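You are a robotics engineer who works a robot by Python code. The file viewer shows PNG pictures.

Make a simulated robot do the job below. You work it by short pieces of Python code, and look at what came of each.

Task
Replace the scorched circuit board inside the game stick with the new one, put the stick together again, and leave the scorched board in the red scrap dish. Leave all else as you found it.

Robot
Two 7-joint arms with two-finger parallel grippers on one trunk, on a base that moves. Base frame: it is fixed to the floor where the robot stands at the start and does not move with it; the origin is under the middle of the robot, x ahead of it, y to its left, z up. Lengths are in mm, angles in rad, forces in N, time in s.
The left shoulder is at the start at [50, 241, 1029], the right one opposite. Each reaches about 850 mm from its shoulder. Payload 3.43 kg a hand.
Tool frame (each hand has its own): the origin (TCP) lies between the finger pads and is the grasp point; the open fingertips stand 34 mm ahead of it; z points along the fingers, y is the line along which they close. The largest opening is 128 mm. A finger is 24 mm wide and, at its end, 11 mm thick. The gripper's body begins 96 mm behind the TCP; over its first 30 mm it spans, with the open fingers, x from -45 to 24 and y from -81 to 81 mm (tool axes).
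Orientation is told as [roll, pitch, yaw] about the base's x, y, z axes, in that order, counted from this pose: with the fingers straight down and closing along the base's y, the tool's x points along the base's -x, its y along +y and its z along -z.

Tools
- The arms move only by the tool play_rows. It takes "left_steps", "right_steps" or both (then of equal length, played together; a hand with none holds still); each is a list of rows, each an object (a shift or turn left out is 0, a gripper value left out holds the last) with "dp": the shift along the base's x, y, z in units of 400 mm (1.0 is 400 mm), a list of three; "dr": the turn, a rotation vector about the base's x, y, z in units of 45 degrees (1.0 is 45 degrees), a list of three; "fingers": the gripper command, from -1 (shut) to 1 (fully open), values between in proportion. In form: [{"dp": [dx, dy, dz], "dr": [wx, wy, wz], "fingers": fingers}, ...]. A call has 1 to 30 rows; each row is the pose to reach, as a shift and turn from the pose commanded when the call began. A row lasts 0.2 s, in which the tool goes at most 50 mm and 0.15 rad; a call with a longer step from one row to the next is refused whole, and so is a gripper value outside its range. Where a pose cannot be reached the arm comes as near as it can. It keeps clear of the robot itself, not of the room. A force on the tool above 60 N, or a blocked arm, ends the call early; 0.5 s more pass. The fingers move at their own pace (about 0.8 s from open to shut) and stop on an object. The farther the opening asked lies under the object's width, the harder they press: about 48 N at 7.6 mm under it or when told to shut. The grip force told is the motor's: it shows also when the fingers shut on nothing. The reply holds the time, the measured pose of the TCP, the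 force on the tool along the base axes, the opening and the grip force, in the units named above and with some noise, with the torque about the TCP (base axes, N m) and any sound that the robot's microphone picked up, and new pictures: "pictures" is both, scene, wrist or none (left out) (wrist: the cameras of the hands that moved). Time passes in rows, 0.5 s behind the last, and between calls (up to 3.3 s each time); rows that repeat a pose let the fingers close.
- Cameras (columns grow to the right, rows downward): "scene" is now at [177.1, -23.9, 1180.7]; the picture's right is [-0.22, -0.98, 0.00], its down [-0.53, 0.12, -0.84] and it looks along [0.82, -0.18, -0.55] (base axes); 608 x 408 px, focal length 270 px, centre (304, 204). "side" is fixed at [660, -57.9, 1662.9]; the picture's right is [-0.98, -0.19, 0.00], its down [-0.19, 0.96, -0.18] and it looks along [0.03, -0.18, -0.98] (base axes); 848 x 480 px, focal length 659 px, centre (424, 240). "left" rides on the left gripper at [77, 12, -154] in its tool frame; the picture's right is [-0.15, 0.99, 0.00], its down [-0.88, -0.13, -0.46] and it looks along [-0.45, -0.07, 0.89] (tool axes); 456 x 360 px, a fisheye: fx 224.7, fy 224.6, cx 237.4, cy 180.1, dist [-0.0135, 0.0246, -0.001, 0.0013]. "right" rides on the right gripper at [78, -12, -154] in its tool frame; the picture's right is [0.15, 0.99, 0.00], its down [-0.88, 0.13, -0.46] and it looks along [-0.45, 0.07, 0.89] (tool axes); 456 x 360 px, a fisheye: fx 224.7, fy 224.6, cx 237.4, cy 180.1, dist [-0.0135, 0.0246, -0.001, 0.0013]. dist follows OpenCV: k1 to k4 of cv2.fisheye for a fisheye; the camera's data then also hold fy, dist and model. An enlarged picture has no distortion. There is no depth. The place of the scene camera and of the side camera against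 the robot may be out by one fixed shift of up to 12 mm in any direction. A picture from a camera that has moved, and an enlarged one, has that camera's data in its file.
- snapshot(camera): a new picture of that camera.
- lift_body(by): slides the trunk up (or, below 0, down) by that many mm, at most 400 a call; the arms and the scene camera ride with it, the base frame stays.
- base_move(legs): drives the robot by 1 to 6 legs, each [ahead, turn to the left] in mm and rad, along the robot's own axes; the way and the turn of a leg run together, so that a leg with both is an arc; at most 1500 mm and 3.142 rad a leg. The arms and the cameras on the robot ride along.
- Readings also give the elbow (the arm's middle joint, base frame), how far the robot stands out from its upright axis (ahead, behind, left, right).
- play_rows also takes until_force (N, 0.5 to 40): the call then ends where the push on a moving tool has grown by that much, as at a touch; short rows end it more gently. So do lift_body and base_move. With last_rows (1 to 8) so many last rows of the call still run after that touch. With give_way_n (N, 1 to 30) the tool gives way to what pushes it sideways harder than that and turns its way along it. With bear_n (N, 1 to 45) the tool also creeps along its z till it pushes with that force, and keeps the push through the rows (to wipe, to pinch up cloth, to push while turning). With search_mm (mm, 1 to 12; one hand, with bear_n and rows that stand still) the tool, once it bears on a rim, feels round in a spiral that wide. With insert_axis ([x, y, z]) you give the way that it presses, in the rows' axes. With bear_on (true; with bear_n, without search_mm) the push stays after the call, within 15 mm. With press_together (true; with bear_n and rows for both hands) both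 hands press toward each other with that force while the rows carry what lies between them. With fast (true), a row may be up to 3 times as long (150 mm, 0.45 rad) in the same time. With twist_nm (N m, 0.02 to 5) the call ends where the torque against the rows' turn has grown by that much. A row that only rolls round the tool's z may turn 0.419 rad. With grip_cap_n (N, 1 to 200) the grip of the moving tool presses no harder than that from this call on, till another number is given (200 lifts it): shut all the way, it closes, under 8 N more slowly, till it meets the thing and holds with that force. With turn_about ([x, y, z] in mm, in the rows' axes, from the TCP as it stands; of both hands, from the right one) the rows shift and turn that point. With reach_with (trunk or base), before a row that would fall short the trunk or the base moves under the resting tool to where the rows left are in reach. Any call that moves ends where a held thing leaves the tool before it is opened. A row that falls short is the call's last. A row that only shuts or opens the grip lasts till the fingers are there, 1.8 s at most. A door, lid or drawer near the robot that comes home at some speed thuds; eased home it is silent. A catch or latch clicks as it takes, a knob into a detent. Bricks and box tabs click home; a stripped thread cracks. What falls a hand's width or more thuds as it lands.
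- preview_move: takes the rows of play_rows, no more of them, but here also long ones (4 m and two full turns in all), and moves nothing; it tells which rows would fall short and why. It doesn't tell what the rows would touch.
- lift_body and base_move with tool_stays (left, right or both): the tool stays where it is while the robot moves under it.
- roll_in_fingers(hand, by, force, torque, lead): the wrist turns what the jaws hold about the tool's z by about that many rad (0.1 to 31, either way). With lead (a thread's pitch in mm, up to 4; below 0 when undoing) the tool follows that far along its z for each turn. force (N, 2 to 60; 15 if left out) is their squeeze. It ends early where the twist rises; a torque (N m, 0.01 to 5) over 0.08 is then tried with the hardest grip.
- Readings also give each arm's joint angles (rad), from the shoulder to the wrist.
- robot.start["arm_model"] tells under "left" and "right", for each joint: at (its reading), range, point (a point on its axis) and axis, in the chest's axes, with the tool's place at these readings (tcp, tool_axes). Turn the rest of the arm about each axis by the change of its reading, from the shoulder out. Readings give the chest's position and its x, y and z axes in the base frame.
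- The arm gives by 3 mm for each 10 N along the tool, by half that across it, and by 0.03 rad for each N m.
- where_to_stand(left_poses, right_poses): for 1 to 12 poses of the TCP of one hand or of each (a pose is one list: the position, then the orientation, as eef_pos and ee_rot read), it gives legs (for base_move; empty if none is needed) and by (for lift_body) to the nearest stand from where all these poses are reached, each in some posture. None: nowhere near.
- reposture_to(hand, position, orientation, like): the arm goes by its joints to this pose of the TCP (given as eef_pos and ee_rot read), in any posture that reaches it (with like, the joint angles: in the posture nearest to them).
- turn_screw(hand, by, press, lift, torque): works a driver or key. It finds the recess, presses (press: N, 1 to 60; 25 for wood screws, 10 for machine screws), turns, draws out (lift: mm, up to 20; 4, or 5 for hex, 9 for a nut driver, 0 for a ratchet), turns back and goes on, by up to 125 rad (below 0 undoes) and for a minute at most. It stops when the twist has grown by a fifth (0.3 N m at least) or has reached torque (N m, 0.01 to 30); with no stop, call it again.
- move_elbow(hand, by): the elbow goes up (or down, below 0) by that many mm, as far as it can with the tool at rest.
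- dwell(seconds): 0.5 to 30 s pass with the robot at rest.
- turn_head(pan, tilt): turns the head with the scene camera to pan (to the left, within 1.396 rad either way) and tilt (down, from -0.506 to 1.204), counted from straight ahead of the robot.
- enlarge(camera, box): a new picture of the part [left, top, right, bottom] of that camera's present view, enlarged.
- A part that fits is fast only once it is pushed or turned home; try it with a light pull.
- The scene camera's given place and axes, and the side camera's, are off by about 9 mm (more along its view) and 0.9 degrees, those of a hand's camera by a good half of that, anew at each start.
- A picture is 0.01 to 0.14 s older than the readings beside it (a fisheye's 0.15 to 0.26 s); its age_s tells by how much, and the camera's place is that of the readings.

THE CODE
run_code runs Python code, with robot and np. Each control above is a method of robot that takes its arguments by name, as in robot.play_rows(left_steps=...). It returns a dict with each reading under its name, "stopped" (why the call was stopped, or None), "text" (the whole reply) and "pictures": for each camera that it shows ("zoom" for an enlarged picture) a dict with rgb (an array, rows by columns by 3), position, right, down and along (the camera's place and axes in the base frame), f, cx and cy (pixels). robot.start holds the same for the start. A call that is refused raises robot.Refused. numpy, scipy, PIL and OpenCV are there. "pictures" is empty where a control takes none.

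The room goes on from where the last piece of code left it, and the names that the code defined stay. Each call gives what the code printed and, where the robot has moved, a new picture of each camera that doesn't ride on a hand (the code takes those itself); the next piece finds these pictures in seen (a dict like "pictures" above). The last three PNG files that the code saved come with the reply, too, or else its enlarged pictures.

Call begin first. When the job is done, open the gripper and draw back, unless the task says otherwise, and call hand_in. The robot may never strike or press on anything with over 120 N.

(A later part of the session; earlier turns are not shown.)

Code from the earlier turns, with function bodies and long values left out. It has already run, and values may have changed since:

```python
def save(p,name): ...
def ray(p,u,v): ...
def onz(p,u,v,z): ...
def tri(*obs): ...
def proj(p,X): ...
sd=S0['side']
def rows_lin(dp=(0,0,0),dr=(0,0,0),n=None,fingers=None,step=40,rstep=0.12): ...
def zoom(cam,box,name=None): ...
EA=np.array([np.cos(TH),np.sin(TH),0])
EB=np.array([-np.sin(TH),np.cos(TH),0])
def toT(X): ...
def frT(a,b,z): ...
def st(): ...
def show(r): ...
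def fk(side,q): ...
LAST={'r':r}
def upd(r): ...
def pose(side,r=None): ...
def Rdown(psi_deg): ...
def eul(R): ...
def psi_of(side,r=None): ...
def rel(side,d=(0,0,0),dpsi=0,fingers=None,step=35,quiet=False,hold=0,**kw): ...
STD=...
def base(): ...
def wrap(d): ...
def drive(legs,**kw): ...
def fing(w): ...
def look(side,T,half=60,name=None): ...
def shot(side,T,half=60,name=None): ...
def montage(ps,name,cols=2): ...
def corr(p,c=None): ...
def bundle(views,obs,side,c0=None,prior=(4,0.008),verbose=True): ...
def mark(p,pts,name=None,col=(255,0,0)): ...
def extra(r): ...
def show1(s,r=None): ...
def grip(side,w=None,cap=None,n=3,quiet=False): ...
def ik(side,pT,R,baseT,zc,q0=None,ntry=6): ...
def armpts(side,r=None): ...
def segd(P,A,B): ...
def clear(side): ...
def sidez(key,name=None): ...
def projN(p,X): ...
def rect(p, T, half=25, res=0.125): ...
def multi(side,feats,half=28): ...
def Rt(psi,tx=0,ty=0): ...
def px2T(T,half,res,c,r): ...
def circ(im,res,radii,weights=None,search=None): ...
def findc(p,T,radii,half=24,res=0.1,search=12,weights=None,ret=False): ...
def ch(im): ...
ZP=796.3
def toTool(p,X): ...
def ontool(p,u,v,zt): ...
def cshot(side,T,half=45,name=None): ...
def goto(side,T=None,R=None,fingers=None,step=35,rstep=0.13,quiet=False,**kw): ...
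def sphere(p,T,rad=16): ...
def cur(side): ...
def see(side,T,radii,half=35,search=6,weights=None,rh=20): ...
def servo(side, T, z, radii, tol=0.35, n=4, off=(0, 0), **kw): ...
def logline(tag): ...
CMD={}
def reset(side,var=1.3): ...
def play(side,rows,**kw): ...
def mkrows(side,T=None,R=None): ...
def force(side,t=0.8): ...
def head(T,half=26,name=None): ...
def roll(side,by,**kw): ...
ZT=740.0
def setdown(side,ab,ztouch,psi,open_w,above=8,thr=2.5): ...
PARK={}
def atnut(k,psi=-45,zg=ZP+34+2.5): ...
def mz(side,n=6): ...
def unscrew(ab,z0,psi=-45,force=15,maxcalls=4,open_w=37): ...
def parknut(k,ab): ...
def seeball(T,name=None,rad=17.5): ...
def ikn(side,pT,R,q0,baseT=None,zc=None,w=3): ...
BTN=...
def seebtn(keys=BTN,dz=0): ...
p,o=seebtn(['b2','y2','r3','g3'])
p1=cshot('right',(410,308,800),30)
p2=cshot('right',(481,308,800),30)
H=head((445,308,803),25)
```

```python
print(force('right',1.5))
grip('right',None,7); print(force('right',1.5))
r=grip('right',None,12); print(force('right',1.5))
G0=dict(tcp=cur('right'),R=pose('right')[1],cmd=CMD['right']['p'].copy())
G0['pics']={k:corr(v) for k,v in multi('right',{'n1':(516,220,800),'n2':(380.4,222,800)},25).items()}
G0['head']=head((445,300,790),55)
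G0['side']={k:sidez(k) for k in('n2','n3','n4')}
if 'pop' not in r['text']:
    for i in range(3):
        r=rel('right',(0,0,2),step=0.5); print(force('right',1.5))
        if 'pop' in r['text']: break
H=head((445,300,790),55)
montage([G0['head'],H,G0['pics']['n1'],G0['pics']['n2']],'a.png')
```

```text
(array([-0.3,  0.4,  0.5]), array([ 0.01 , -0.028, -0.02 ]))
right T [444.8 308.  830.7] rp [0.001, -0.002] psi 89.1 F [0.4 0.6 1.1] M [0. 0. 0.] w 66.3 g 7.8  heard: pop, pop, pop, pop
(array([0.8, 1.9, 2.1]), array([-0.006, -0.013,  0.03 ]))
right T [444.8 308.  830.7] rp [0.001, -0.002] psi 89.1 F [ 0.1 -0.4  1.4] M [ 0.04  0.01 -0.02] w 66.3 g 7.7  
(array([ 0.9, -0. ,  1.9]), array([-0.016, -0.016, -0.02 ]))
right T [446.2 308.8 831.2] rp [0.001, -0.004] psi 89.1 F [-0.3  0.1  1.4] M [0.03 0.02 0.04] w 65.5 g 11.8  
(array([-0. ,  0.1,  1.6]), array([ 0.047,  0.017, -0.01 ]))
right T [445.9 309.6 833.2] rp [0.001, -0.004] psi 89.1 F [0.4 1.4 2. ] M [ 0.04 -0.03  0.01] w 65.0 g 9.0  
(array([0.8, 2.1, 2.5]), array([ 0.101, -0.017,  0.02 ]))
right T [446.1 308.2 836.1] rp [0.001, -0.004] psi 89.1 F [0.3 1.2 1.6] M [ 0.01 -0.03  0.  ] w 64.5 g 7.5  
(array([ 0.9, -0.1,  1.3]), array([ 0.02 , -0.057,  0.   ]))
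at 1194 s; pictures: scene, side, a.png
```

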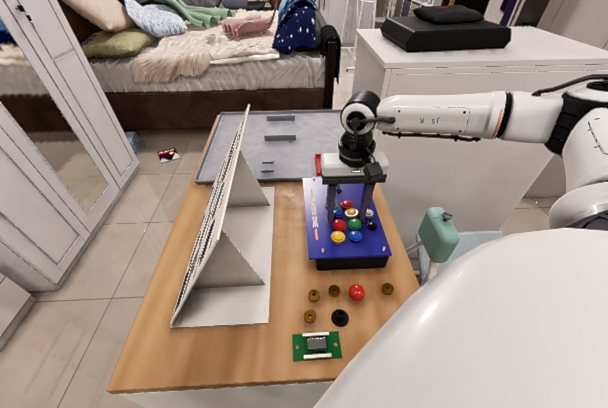

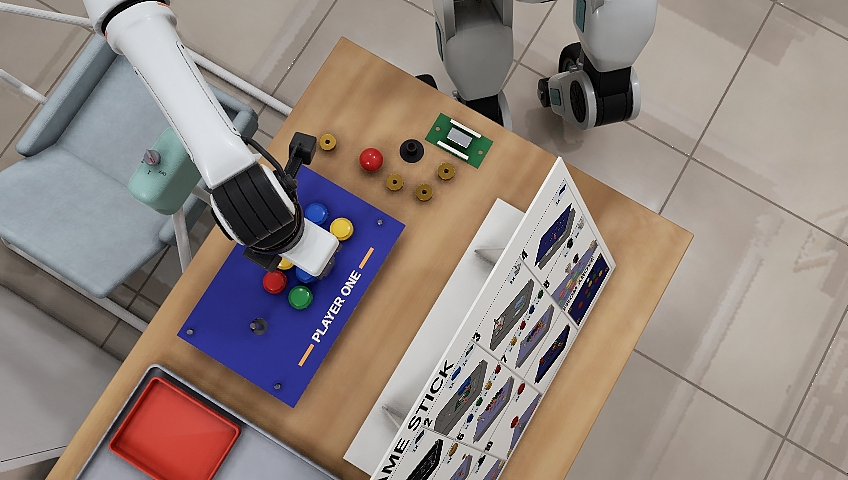

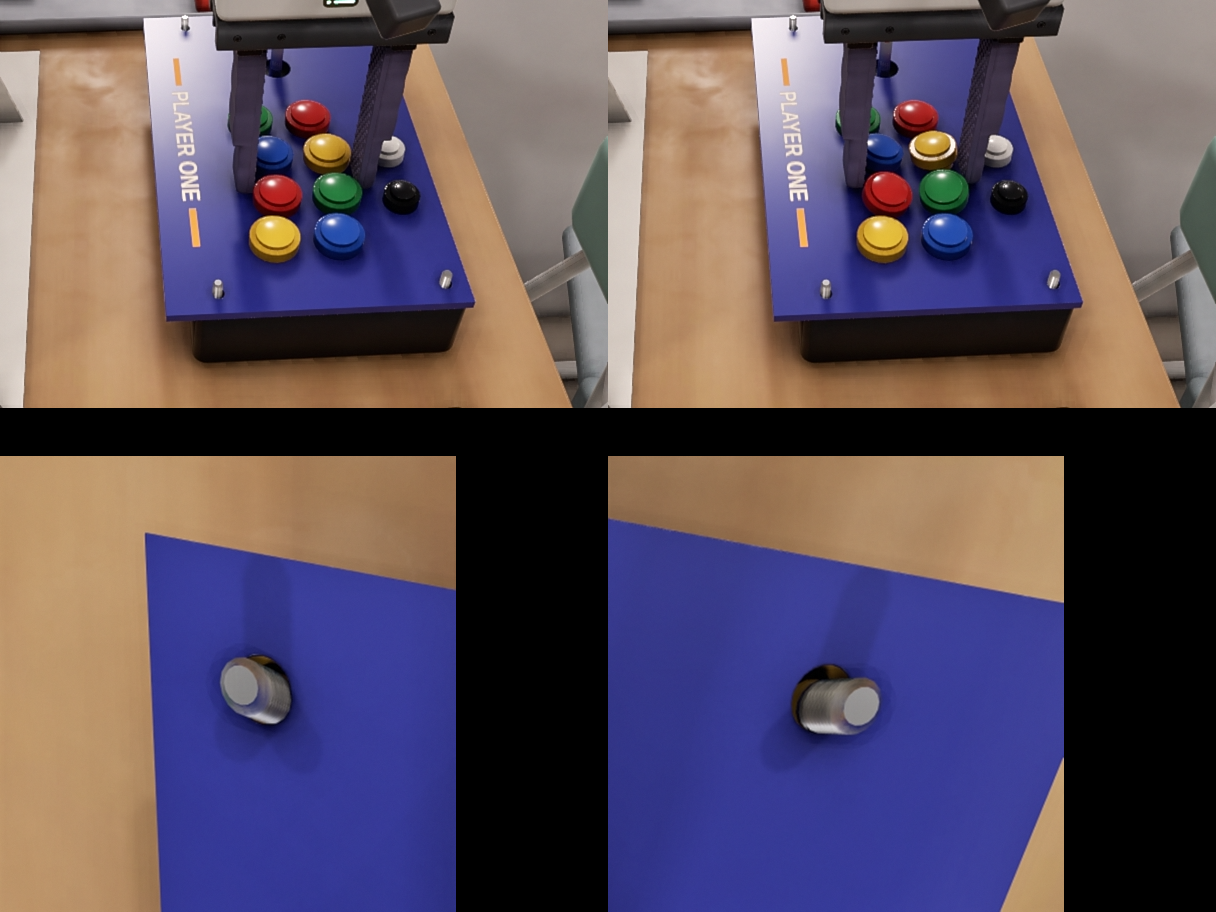

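```python
SOUNDS=[]
def upd(r):
    LAST['r']=r
    for l in r['text'].split('\n'):
        if l.startswith('heard'): SOUNDS.append((r['time_s'],l)); print('   >>',r['time_s'],l)
    return r
def extra(r): return ' | '.join(l for l in r['text'].split('\n') if l and not l.startswith(STD+('stops so far','stopped in','heard','stopped:')))
r=rel('right',(0,0,-4),step=0.8,until_force=4)
grip('right',72,200)
rel('right',(0,0,28),step=3)
H=head((445,308,803),25)
grip('right',4)
def press(ab,F=7,ztop=842.8):
    goto('right',(*ab,ztop+12),Rdown(89.4),step=8,quiet=True)
    goto('right',(*ab,ztop+5),Rdown(89.4),step=4,quiet=True)
    r=rel('right',(0,0,-9),step=1,until_force=2.5,quiet=True); z=cur('right')[2]
    for i in range(6):
        r=rel('right',(0,0,-1.0),hold=1,quiet=True)
        if r['right_ft_force'][2]>F: break
    print(ab,'touch z',z,'end z',cur('right')[2],'F',r['right_ft_force'][2])
    goto('right',(*ab,ztop+12),Rdown(89.4),step=4,quiet=True)
for k in('b2','r3','g3','y2','white'):
    press(tuple(np.array(BTN[k][0][:2])+[0,-0.8]))
H2=head((445,308,803),25)
montage([H,H2],'a.png')
```

```text
right T [445.  308.7 837.6] rp [-0.001, -0.006] psi 89.2 F [0.9 1.3 1.6] M [ 0.02 -0.07 -0.02] w 63.5 g 9.7 STOP:stopped in row 4 (right hand): the force on the tool changed by as much as was asked; the commanded pose now l 
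right T [444.6 308.6 836.2] rp [-0.001, -0.006] psi 89.2 F [0.3 0.  0.1] M [ 0.    0.   -0.06] w 71.6 g 0.1  
right T [446.3 309.2 863.6] rp [-0.001, -0.006] psi 89.2 F [ 0.2 -0.2  0.4] M [-0.03  0.01 -0.05] w 71.6 g 0.1  
right T [446.4 308.9 863.8] rp [-0.001, -0.006] psi 89.2 F [ 0.7 -0.1 -0.8] M [ 0.01  0.   -0.02] w 5.2 g 0.1  
   >> 1206.3 heard: snap
(np.float64(426.0), np.float64(327.2)) touch z 843.1 end z 843.1 F 8.8
   >> 1213.5 heard: snap
(np.float64(425.3), np.float64(292.2)) touch z 843.6 end z 843.5 F 9.0
   >> 1220.9 heard: snap
(np.float64(465.0), np.float64(291.7)) touch z 842.4 end z 843.4 F 8.1
   >> 1228.3 heard: snap
(np.float64(465.6), np.float64(326.7)) touch z 843.8 end z 843.7 F 7.9
(np.float64(505.5), np.float64(326.2)) touch z 844.7 end z 844.4 F 9.2
at 1238 s; pictures: scene, side, a.png
```

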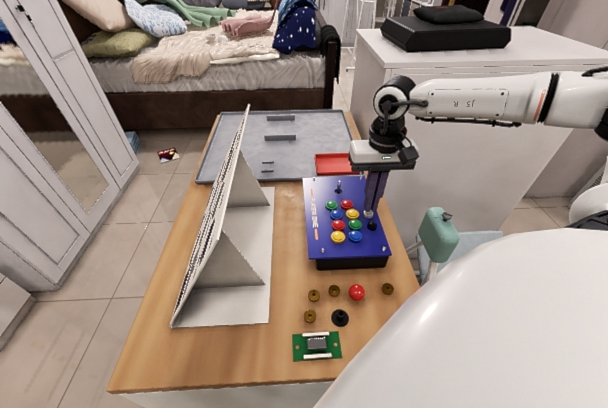

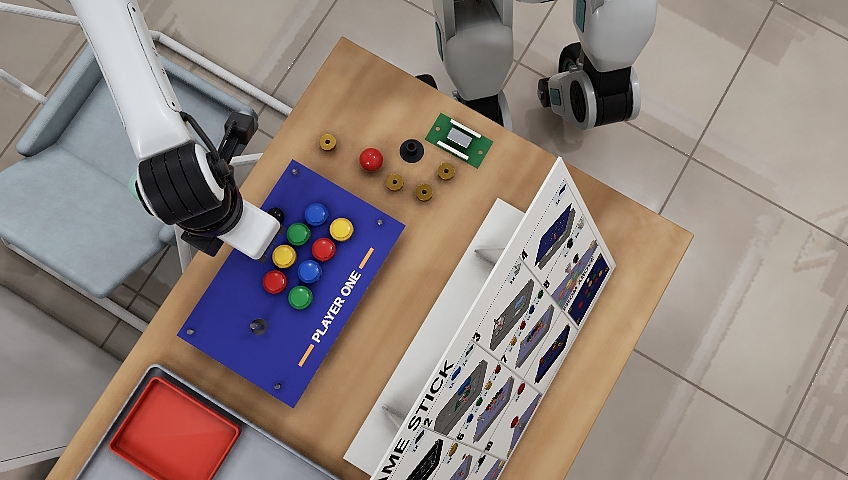

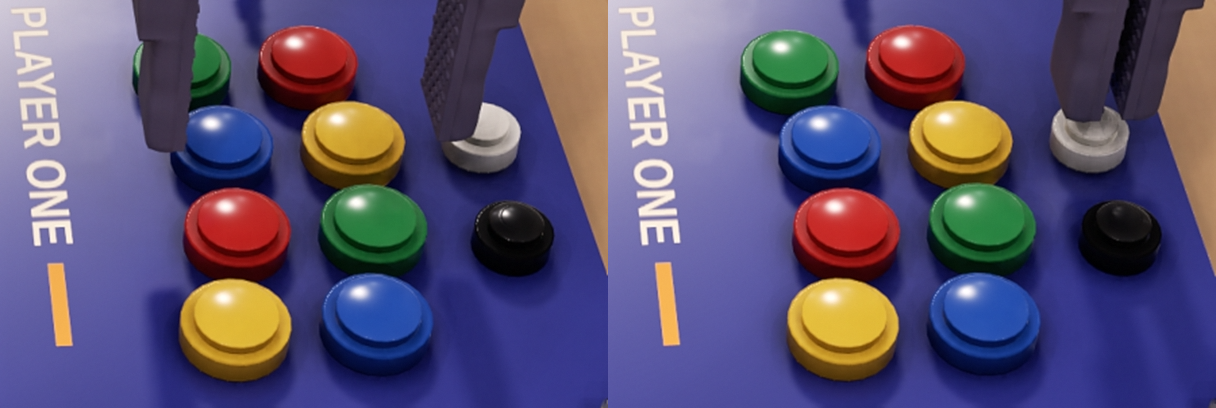

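```python
ALLB={'g1':(418.6,362.6),'r1':(458.2,362.2),'b2':(426.1,327.6),'y2':(465.7,327.1),'r3':(425.7,292.8),'g3':(465.3,292.3),'y4':(418.6,258),'b4':(458.3,257.3)}
def fclear(k,ang,op):
    c=np.array(ALLB[k]); u=np.array([np.cos(np.radians(ang)),np.sin(np.radians(ang))]); v=np.array([-u[1],u[0]]); m=99
    for j,o in ALLB.items():
        if j==k: continue
        d=np.array(o)-c; x,y=abs(d@u),abs(d@v)
        m=min(m,np.hypot(max(op/2-x,x-op/2-12,0),max(y-12,0))-15)
    return round(m,1)
print([(a,fclear('g1',a,35)) for a in range(40,66,2)])
goto('right',(440,362,875),Rdown(0),fingers=fing(35),step=15,quiet=True)
goto('right',(418.6,362.6,858),Rdown(-39),step=8); clear('right')
X,t,s,im,p=see('right',(418.6,362.6,808),(11,),rh=25,search=4); print(X,t,s)
montage([im,p],'a.png')
```

```text
[(40, np.float64(-1.2)), (42, np.float64(-0.2)), (44, np.float64(0.8)), (46, np.float64(1.8)), (48, np.float64(2.0)), (50, np.float64(1.2)), (52, np.float64(0.5)), (54, np.float64(-0.4)), (56, np.float64(-1.2)), (58, np.float64(-2.1)), (60, np.float64(-3.0)), (62, np.float64(-3.9)), (64, np.float64(-4.9))]
right T [419.3 363.4 857.7] rp [0.0, -0.004] psi -39.2 F [-0.9 -0.3 -0.1] M [ 0.01  0.01 -0.01] w 34.7 g 0.1  
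right axis distance to sheet: upper 361.0 fore 213.0 hand 197.0 elbow [ 656.  179. 1088.] q [0.888, 1.262, -0.878, 1.566, -1.765, 1.607, 0.091]
[417.25 363.05 808.  ] [ 1.373 -1.399 49.496] 0.4060684144496918
at 1243 s; pictures: scene, side, a.png
```

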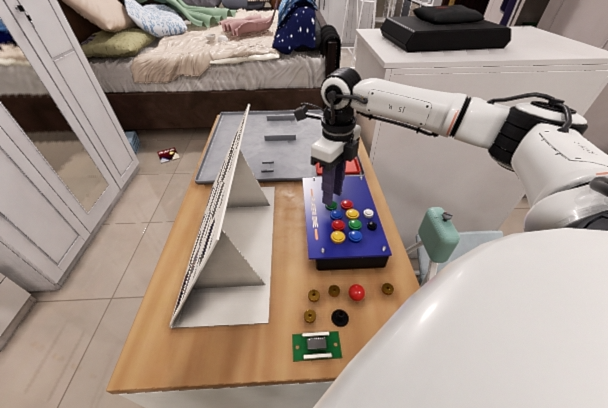

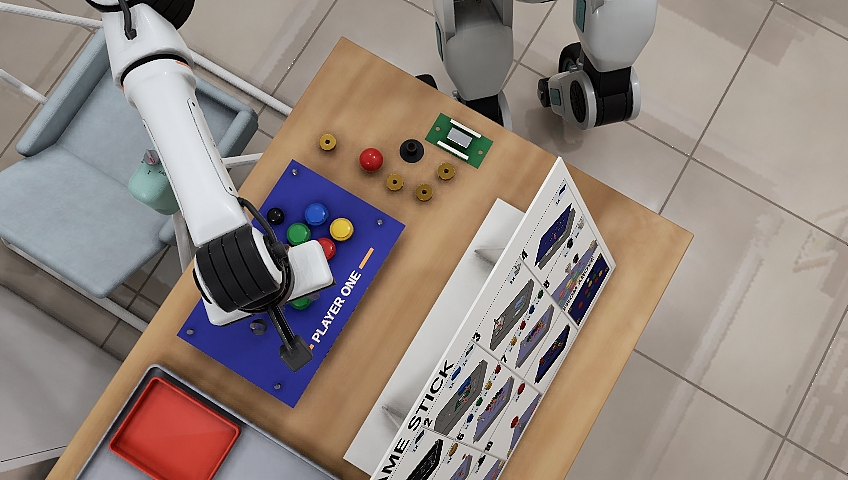

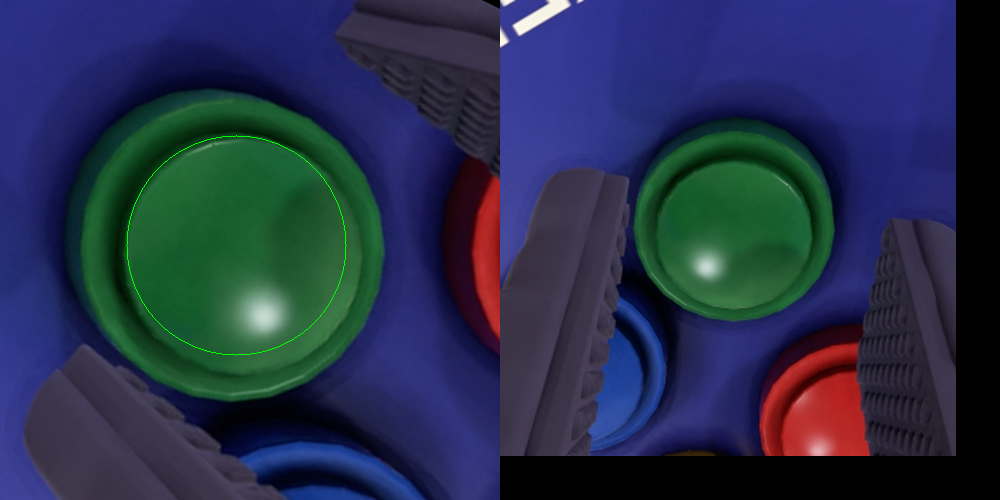

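```python
goto('right',(416.5,364.0,846),Rdown(-43),step=4)
r=rel('right',(0,0,-14),step=1,until_force=2.0)
p=cshot('right',(418.4,362.4,805),35)
if cur('right')[2]<834:
    grip('right',None,15); print(force('right'))
    GB=dict(tcp=cur('right'),cmd=CMD['right']['p'].copy())
    for i in range(3):
        r=rel('right',(0,0,2),step=0.5); print(force('right'))
H=head((418,362,803),25)
montage([p,H],'a.png')
```

```text
right T [415.3 363.6 843.7] rp [0.0, -0.005] psi -42.7 F [-0.7  0.3 -0.5] M [0.02 0.02 0.03] w 34.7 g 0.1  
right T [416.9 364.6 831.7] rp [0.0, -0.003] psi -42.7 F [-1.1  0.5  0.3] M [0.   0.   0.01] w 34.7 g 0.1  
right T [416.9 364.5 831.7] rp [0.0, -0.002] psi -43.1 F [ 0.  -0.7 -0.1] M [-0.01  0.01  0.01] w 29.9 g 12.7  
(array([-0. ,  1. , -0.1]), array([-0.009, -0.003, -0.02 ]))
right T [417.  364.4 832.2] rp [-0.002, -0.002] psi -43.1 F [-0.5 -0.3 -2.8] M [0.02 0.07 0.  ] w 29.9 g 12.1  
(array([ 0.5,  0.1, -3.2]), array([0.018, 0.07 , 0.03 ]))
right T [416.3 364.1 833.4] rp [-0.003, 0.0] psi -43.1 F [-3.3 -0.6 -3.8] M [ 0.05  0.15 -0.03] w 29.9 g 12.8  
(array([-3.1, -0. , -4.8]), array([0.01 , 0.152, 0.02 ]))
right T [416.2 365.7 836. ] rp [-0.002, -0.002] psi -43.1 F [-0.8  0.1 -3.9] M [0.01 0.11 0.01] w 29.9 g 13.1  
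(array([-1.1, -0.6, -3.5]), array([0.002, 0.054, 0.02 ]))
at 1255 s; pictures: scene, side, a.png
```

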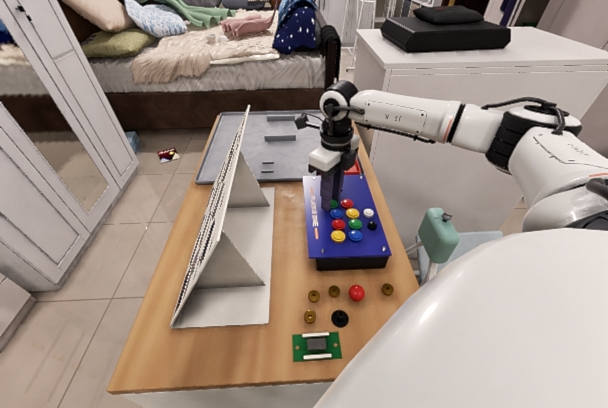

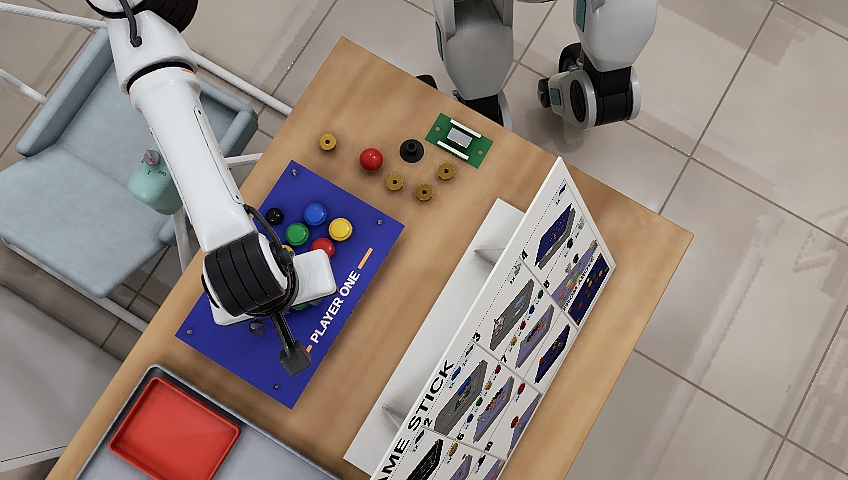

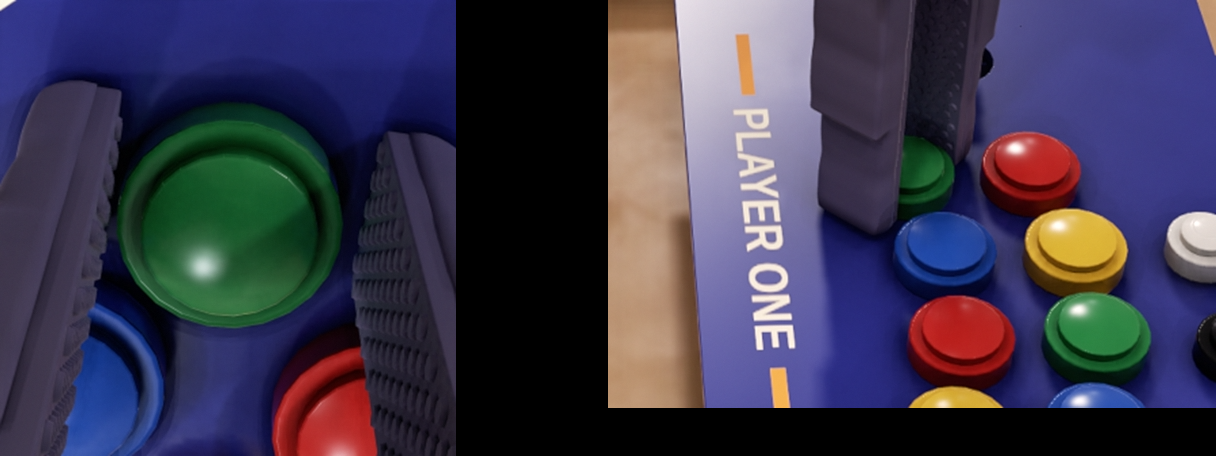

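```python
grip('right',None,40); print(force('right',1.5))
n0=len(SOUNDS)
for i in range(4):
    r=rel('right',(0,0,2),step=0.5); print(force('right',1.0))
    if len(SOUNDS)>n0: break
H=head((445,300,790),55); H2=head((418,362,808),25)
montage([G0['head'],H,H2],'a.png')
```

```text
right T [416.7 364.2 836.9] rp [-0.005, 0.0] psi -43.1 F [-2.6 -0.7 -3.9] M [ 0.04  0.12 -0.01] w 29.5 g 35.4  
(array([-2.6, -0.1, -3.3]), array([0.008, 0.098, 0.   ]))
right T [416.4 363.6 837.3] rp [-0.002, 0.0] psi -43.1 F [ 0.5  0.7 -4.4] M [0.03 0.03 0.  ] w 29.5 g 34.8  
(array([ 1.1, -0.1, -2.9]), array([-0.008,  0.082,  0.02 ]))
   >> 1260.7 heard: pop
right T [418.9 364.6 842. ] rp [0.001, 0.001] psi -43.1 F [-1.   0.4  0.6] M [0.01 0.   0.  ] w 29.5 g 34.7  
(array([0.1, 0.4, 1. ]), array([0.069, 0.014, 0.01 ]))
at 1262 s; pictures: scene, side, a.png
```

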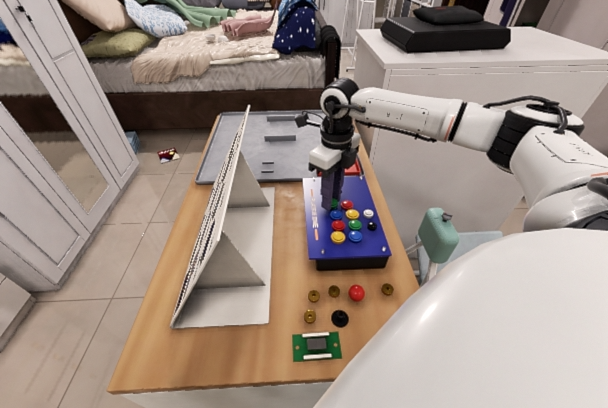

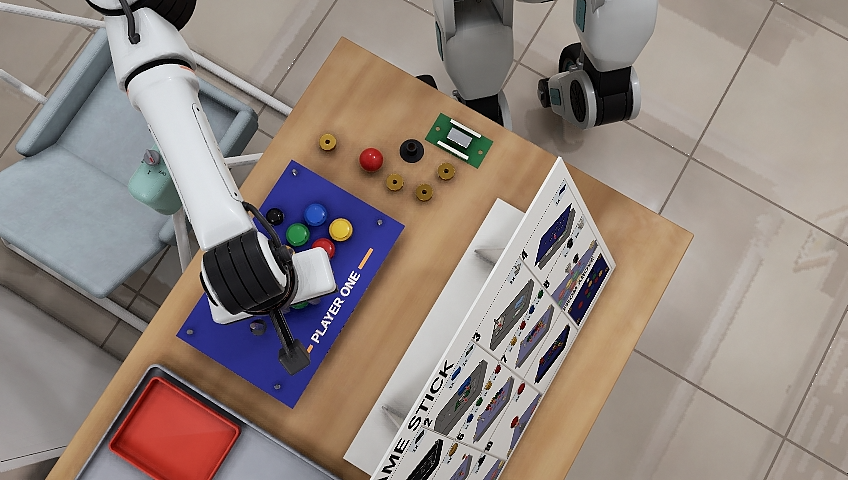

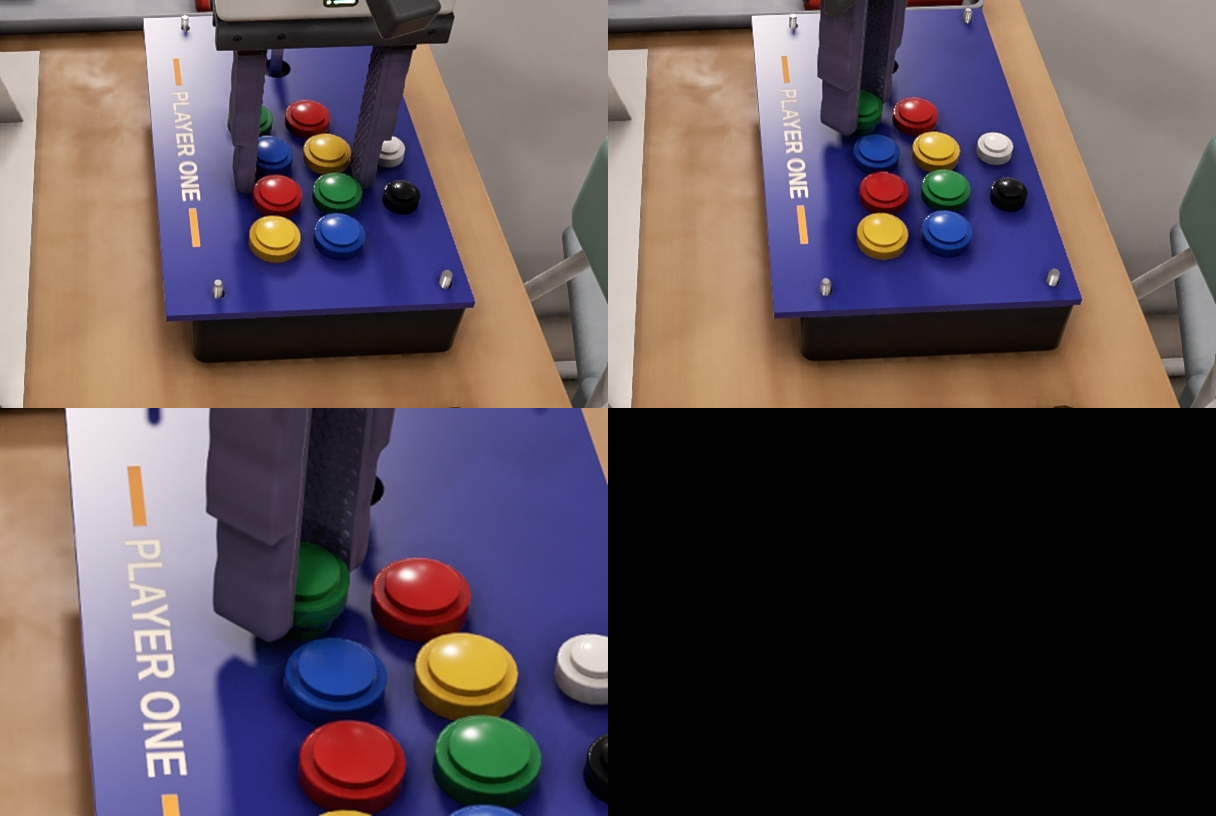

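```python
r=rel('right',(0,0,30),step=1.5); print(force('right'))
H2=head((418,362,820),25)
goto('right',(400,300,900),Rdown(90),step=15)
H3=head(cur('right')-[0,0,40],25)
montage([H2,H3],'a.png')
```

```text
right T [416.6 363.8 870.4] rp [-0.002, -0.002] psi -43.1 F [-0.7  0.3  0.8] M [-0.02  0.03  0.02] w 29.5 g 34.7  
(array([-0.5, -0.4, -0.5]), array([-0.016, -0.016,  0.03 ]))
right T [400.2 301.7 899.1] rp [0.006, 0.001] psi 90.2 F [ 0.3 -0.8  1.1] M [ 0.03 -0.02 -0.02] w 29.5 g 34.9
at 1271 s; pictures: scene, side, a.png
```

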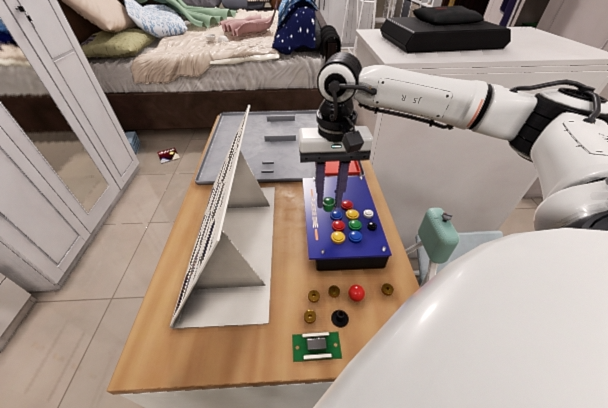

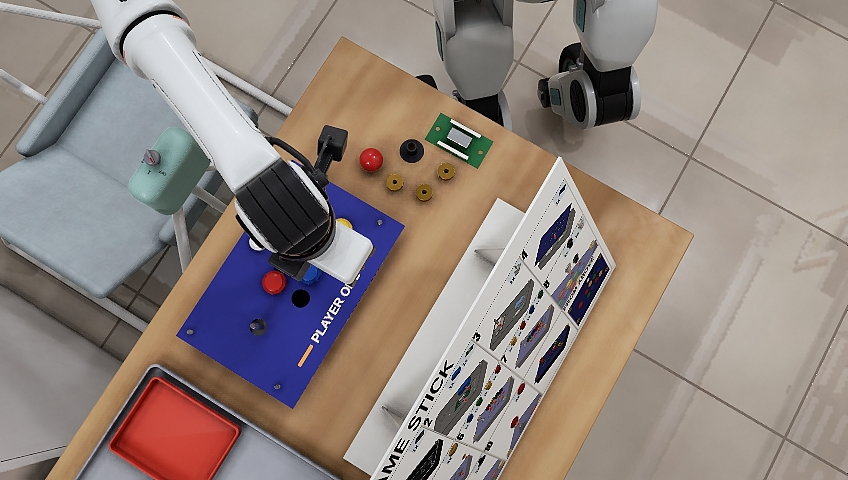

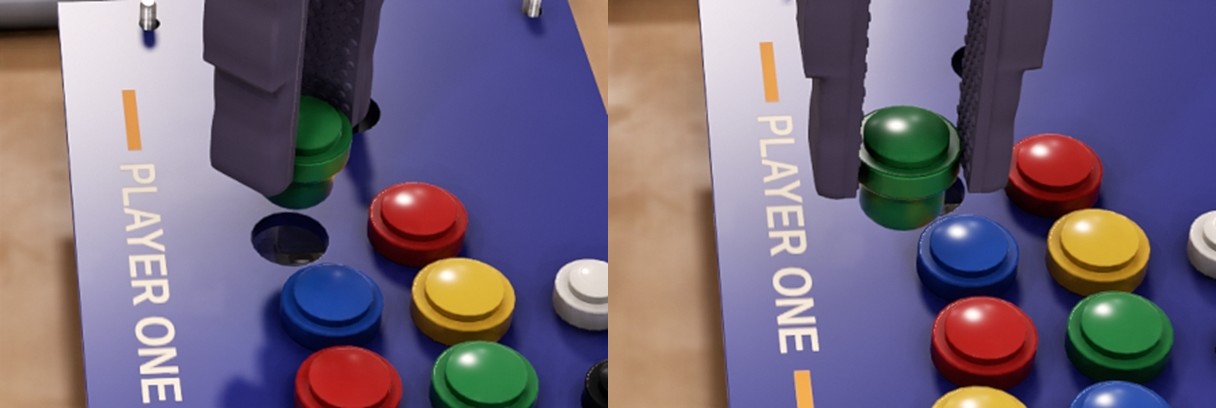

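```python
goto('right',(325,182,890),Rdown(90),step=15); clear('right')
goto('right',(325,182,808),Rdown(90),step=12,quiet=True)
r=rel('right',(0,0,-24),step=1,until_force=2.0); clear('right'); ZBTN=cur('right')[2]
grip('right',38); rel('right',(0,0,25),step=4,quiet=True)
X,t,s,im,p=see('right',(325,182,ZBTN-34+6.5),(15,),rh=25,search=4); print(X,t); PARK['g1']=X
goto('right',(340,200,890),Rdown(90),step=15,quiet=True)
goto('right',(418,400,880),Rdown(90),fingers=fing(110),step=20)
pa=cshot('right',(418.5,362.5,ZP),22)
res=[(findc(pa,(418.5,362.5,ZP),(rad,),half=20,res=0.05,search=3)[:2],rad) for rad in np.arange(11.6,13.6,0.2)]
for (X,s),rad in res: print(round(rad,1),X.round(2),round(s,3))
montage([p,pa,rect(pa,(418.5,362.5,ZP),20,0.0877)],'a.png',3)
```

```text
right T [325.7 182.5 889.9] rp [0.008, -0.001] psi 90.0 F [ 0.1  0.  -0.1] M [-0.    0.01 -0.05] w 29.5 g 34.9  
right axis distance to sheet: upper 351.0 fore 154.0 hand 104.0 elbow [ 623.  195. 1079.] q [1.007, 1.154, -0.99, 2.161, -1.723, 1.733, -1.466]
right T [325.2 180.7 792. ] rp [0.008, 0.001] psi 90.0 F [-0.2 -1.1 -0.3] M [-0.01 -0.01 -0.01] w 29.5 g 35.0 STOP:stopped in row 18 (right hand): the force on the tool changed by as much as was asked; the commanded pose now  
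right axis distance to sheet: upper 350.0 fore 105.0 hand 104.0 elbow [ 626.  185. 1049.] q [0.82, 1.126, -1.105, 2.084, -1.943, 1.517, -1.503]
right T [324.1 181.1 793.1] rp [0.008, 0.001] psi 90.0 F [-0.1 -0.3 -1. ] M [0.03 0.01 0.03] w 38.2 g 0.2  
[325.05 184.75 764.5 ] [-4.126 -1.17  52.888]
right T [414.5 400.3 879.4] rp [-0.001, 0.005] psi 89.9 F [ 0.  -0.7 -0.4] M [ 0.01  0.   -0.03] w 110.3 g 0.1  
11.6 [419.42 361.78 796.3 ] 0.858
11.8 [419.32 362.18 796.3 ] 0.841
12.0 [419.32 362.38 796.3 ] 0.909
12.2 [419.32 362.38 796.3 ] 0.854
12.4 [419.32 362.42 796.3 ] 0.661
12.6 [419.98 362.38 796.3 ] 0.475
12.8 [420.32 362.38 796.3 ] 0.409
13.0 [419.82 360.22 796.3 ] 0.384
13.2 [419.92 360.02 796.3 ] 0.364
13.4 [419.82 359.82 796.3 ] 0.349
at 1287 s; pictures: scene, side, a.png
```

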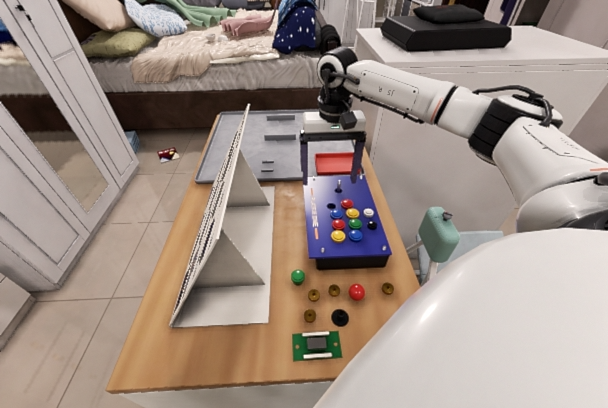

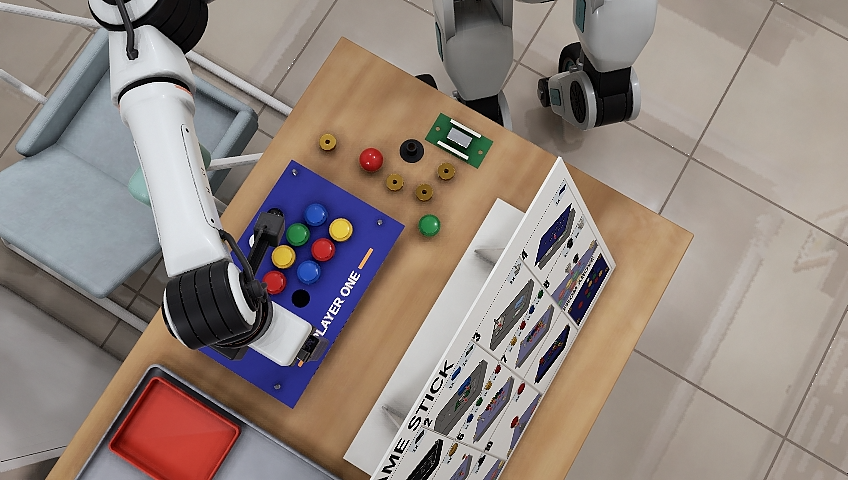

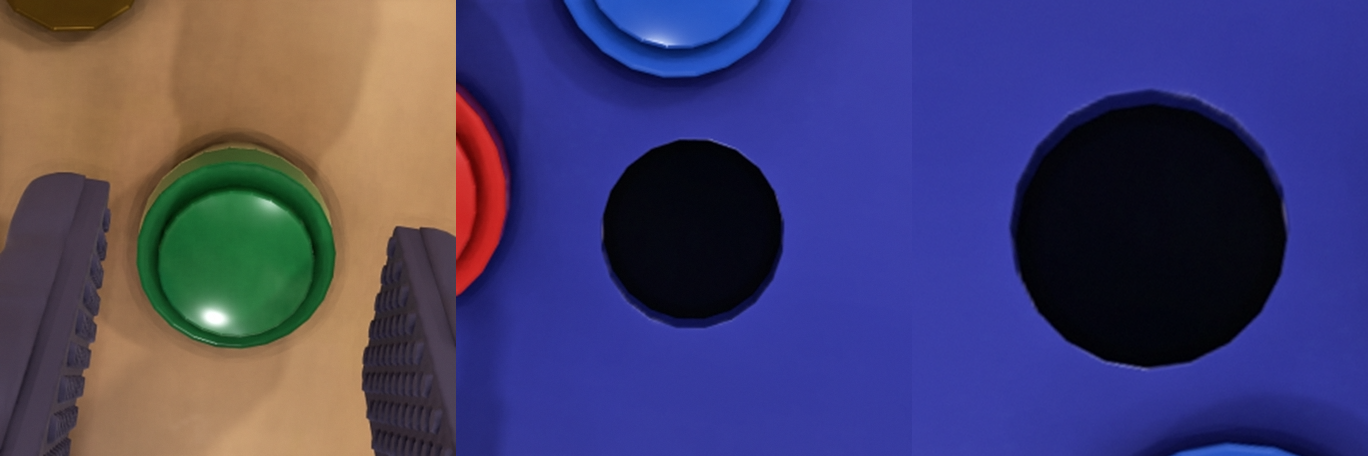

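```python
def Rh(camside,pitch=0):
    # fingers along +b, closing vertical; camside=+1: camera on the +a side
    z=EB; x=camside*EA; y=np.cross(z,x); return np.column_stack([x,y,z])
for bs in ((380,-450,120),(450,-480,110),(520,-500,95),(560,-480,90)):
  for zc in (1000,1100):
    for cs in (1,-1):
        e,q,el=ik('left',(355,95,794),Rh(cs),bs,zc,q0=[0.6,0.3,-0.5,1.5,0,0.3,0],ntry=3); print(bs,zc,cs,e,q,el)
hs=robot.snapshot(camera='scene')['pictures']['scene']
print('sheet near top',toT(tri((hs,228,190),(sd,560,157))[0]))
zoom('scene',[150,90,330,340],'a.png');
```

```text
(380, -450, 120) 1000 1 0.0 [ 0.28 -0.33 -1.02  1.44 -1.06 -0.62  2.62] [ 203. -391.  726.]
(380, -450, 120) 1000 -1 0.0 [ 0.65 -0.19 -1.38  1.44 -0.84 -0.94 -0.2 ] [ 122. -328.  763.]
(380, -450, 120) 1100 1 0.0 [ 0.2  -0.35 -0.96  1.14  1.48  0.48  0.06] [ 217. -407.  823.]
(380, -450, 120) 1100 -1 0.0 [ 0.29 -0.3  -1.09  1.14 -1.5  -0.58  0.06] [ 193. -393.  824.]
(450, -480, 110) 1000 1 0.0 [ 0.18 -0.27 -0.63  1.61 -0.83 -0.44  2.24] [ 271. -418.  712.]
(450, -480, 110) 1000 -1 0.0 [ 0.43 -0.02 -0.95  1.61 -0.86 -0.72 -0.47] [ 181. -376.  724.]
(450, -480, 110) 1100 1 0.0 [ 0.22 -0.16 -0.74  1.32  1.66  0.4  -0.06] [ 238. -418.  807.]
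(450, -480, 110) 1100 -1 0.0 [ 0.65  0.08 -1.39  1.32 -1.03 -0.89  0.2 ] [ 136. -338.  855.]
(520, -500, 95) 1000 1 0.0 [ 0.17  0.1  -0.44  1.86  2.47  0.55 -0.81] [ 246. -404.  698.]
(520, -500, 95) 1000 -1 0.0 [ 0.27  0.27 -0.61  1.86 -0.74 -0.69 -0.54] [ 195. -382.  713.]
(520, -500, 95) 1100 1 0.0 [ 0.06 -0.02 -0.32  1.58  1.87  0.24 -0.31] [ 286. -434.  792.]
(520, -500, 95) 1100 -1 0.0 [ 0.13  0.15 -0.51  1.58 -1.25 -0.43 -0.14] [ 235. -417.  797.]
(560, -480, 90) 1000 1 0.0 [-0.04 -0.04 -0.1   2.03 -0.23 -0.43  1.75] [ 332. -422.  690.]
(560, -480, 90) 1000 -1 0.0 [ 0.09  0.42 -0.44  2.03 -0.69 -0.66 -0.54] [ 201. -387.  716.]
(560, -480, 90) 1100 1 0.0 [-0.08  0.1  -0.2   1.75  1.99  0.23 -0.35] [ 292. -435.  791.]
(560, -480, 90) 1100 -1 0.0 [-0.05  0.2  -0.29  1.75 -1.2  -0.32 -0.21] [ 264. -428.  794.]
sheet near top [ 232.232  119.784 1069.482]
at 1287 s; pictures: a.png
```

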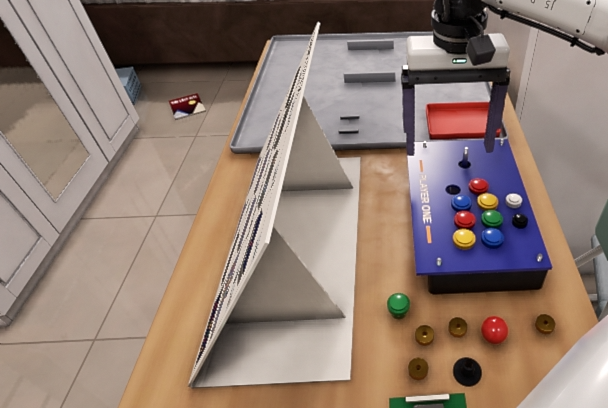

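```python
ZTR=885
def picknut(k,psi,op=36,cap=20,ztip=2.5):
    T=PARK[k]
    goto('right',(*T[:2],ZTR),Rdown(psi),fingers=fing(op),step=25,quiet=True)
    goto('right',(*T[:2],ZT+12+34+10),Rdown(psi),step=15,quiet=True)
    X,t,s,im,p=see('right',T,(11.9,3.4)); T=0.5*(T+X)
    goto('right',(*T[:2],ZT+34+ztip),Rdown(psi),step=3,quiet=True)
    grip('right',None,cap,quiet=True); z=cur('right')[2]
    X,t,s,im,p=see('right',T,(11.9,3.4)); print(k,'gripped at z',z,'w',LAST['r']['right_gripper_width'],'in tool',t.round(2),round(s,2))
    rel('right',(0,0,12),step=3,quiet=True)
    goto('right',(*T[:2],ZTR),Rdown(psi),step=20,quiet=True)
    return z,t,im
def movenut(k,psi,ab,psi2):
    z,t,im=picknut(k,psi)
    goto('right',(*ab,ZTR),Rdown(psi2),step=25,quiet=True)
    setdown('right',ab,z,psi2,36); clear('right')
    X,t,s,im2,p3=see('right',(*ab,ZT+12),(11.9,3.4)); print(k,'now at',X,round(s,2)); PARK[k]=X
    H=head((*ab,850),75)
    goto('right',(*ab,ZTR),Rdown(psi2),step=20,quiet=True); return p3,H
p3,H=movenut('n3',0,(325,352),15)
montage([p3,H],'a.png')
```

```text
n3 gripped at z 777.9 w 24.0 in tool [-2.22 -1.   25.91] 0.94
right T [323.5 351.4 777. ] rp [0.0, 0.003] psi 15.0 F [-0.2 -0.3 -0.1] M [ 0.01 -0.03 -0.04] w 24.0 g 16.9 STOP:stopped in row 10 (right hand): the force on the tool changed by as much as was asked; the commanded pose now  
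right axis distance to sheet: upper 335.0 fore 106.0 hand 103.0 elbow [ 583.  198. 1046.] q [0.923, 0.983, -0.974, 1.433, -1.911, 1.555, -0.744]
n3 now at [325.35 352.65 752.  ] 1.08
at 1311 s; pictures: scene, side, a.png
```

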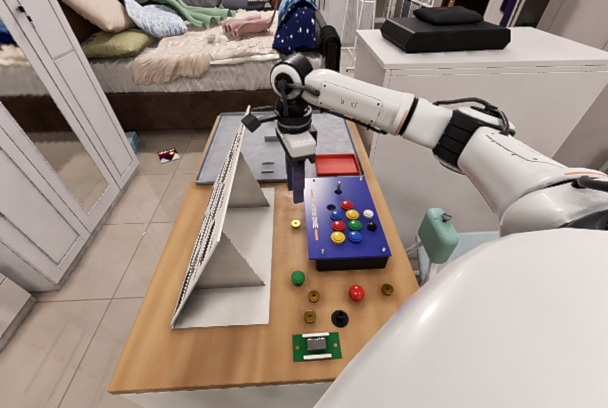

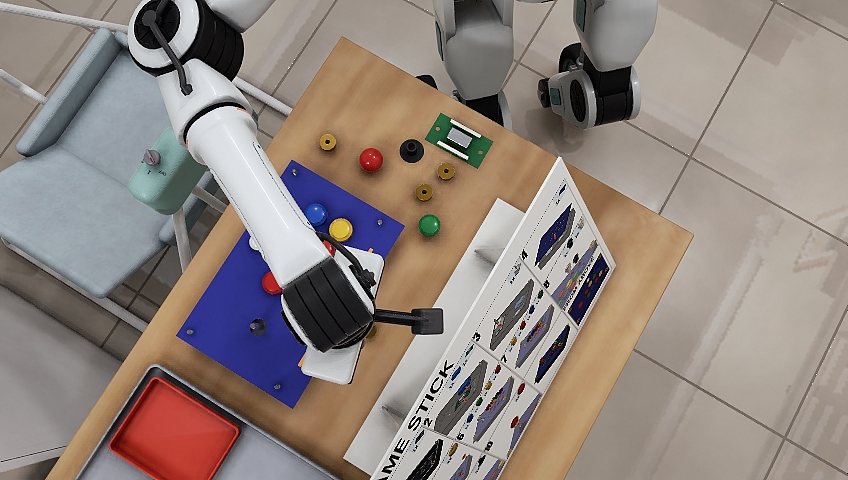

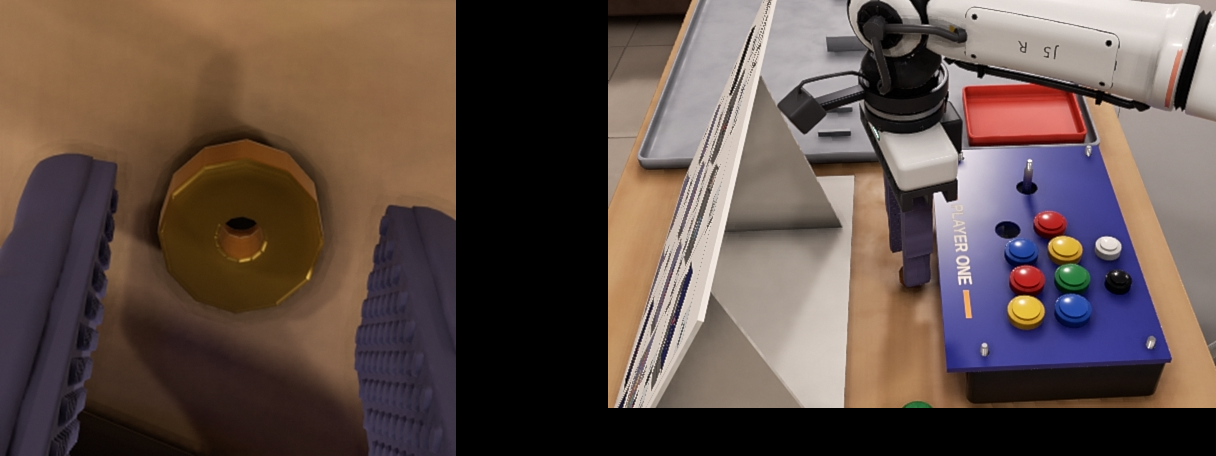

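```python
goto('right',(370,250,ZTR),Rdown(90),step=25,quiet=True)
pa,H=movenut('n2',90,(326,402),20)
goto('right',(370,250,ZTR),Rdown(90),step=25,quiet=True)
pb,H=movenut('n4',90,(326,452),20)
montage([pa,pb,H],'a.png',3)
```

```text
n2 gripped at z 776.0 w 24.1 in tool [ 0.63  0.22 24.  ] 1.18
right T [325.5 402.1 775.5] rp [0.002, -0.002] psi 20.0 F [ 0.7 -0.8 -0.1] M [-0.    0.04  0.07] w 24.1 g 16.7 STOP:stopped in row 10 (right hand): the force on the tool changed by as much as was asked; the commanded pose now  
right axis distance to sheet: upper 321.0 fore 107.0 hand 105.0 elbow [ 554.  205. 1048.] q [1.005, 0.899, -0.983, 1.171, -1.934, 1.55, -1.0]
n2 now at [326.15 402.05 752.  ] 1.08
n4 gripped at z 777.0 w 24.1 in tool [ 0.39 -0.51 25.  ] 1.23
right T [326.7 452.7 777.6] rp [0.003, 0.0] psi 20.0 F [-0.4  0.3  0.2] M [-0.03 -0.   -0.01] w 24.1 g 16.7 STOP:stopped in row 12 (right hand): the force on the tool changed by as much as was asked; the commanded pose now  
right axis distance to sheet: upper 286.0 fore 106.0 hand 103.0 elbow [ 505.  211. 1055.] q [1.115, 0.757, -0.983, 0.803, -1.984, 1.525, -1.216]
n4 now at [326.65 451.45 752.  ] 1.05
at 1361 s; pictures: scene, side, a.png
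```

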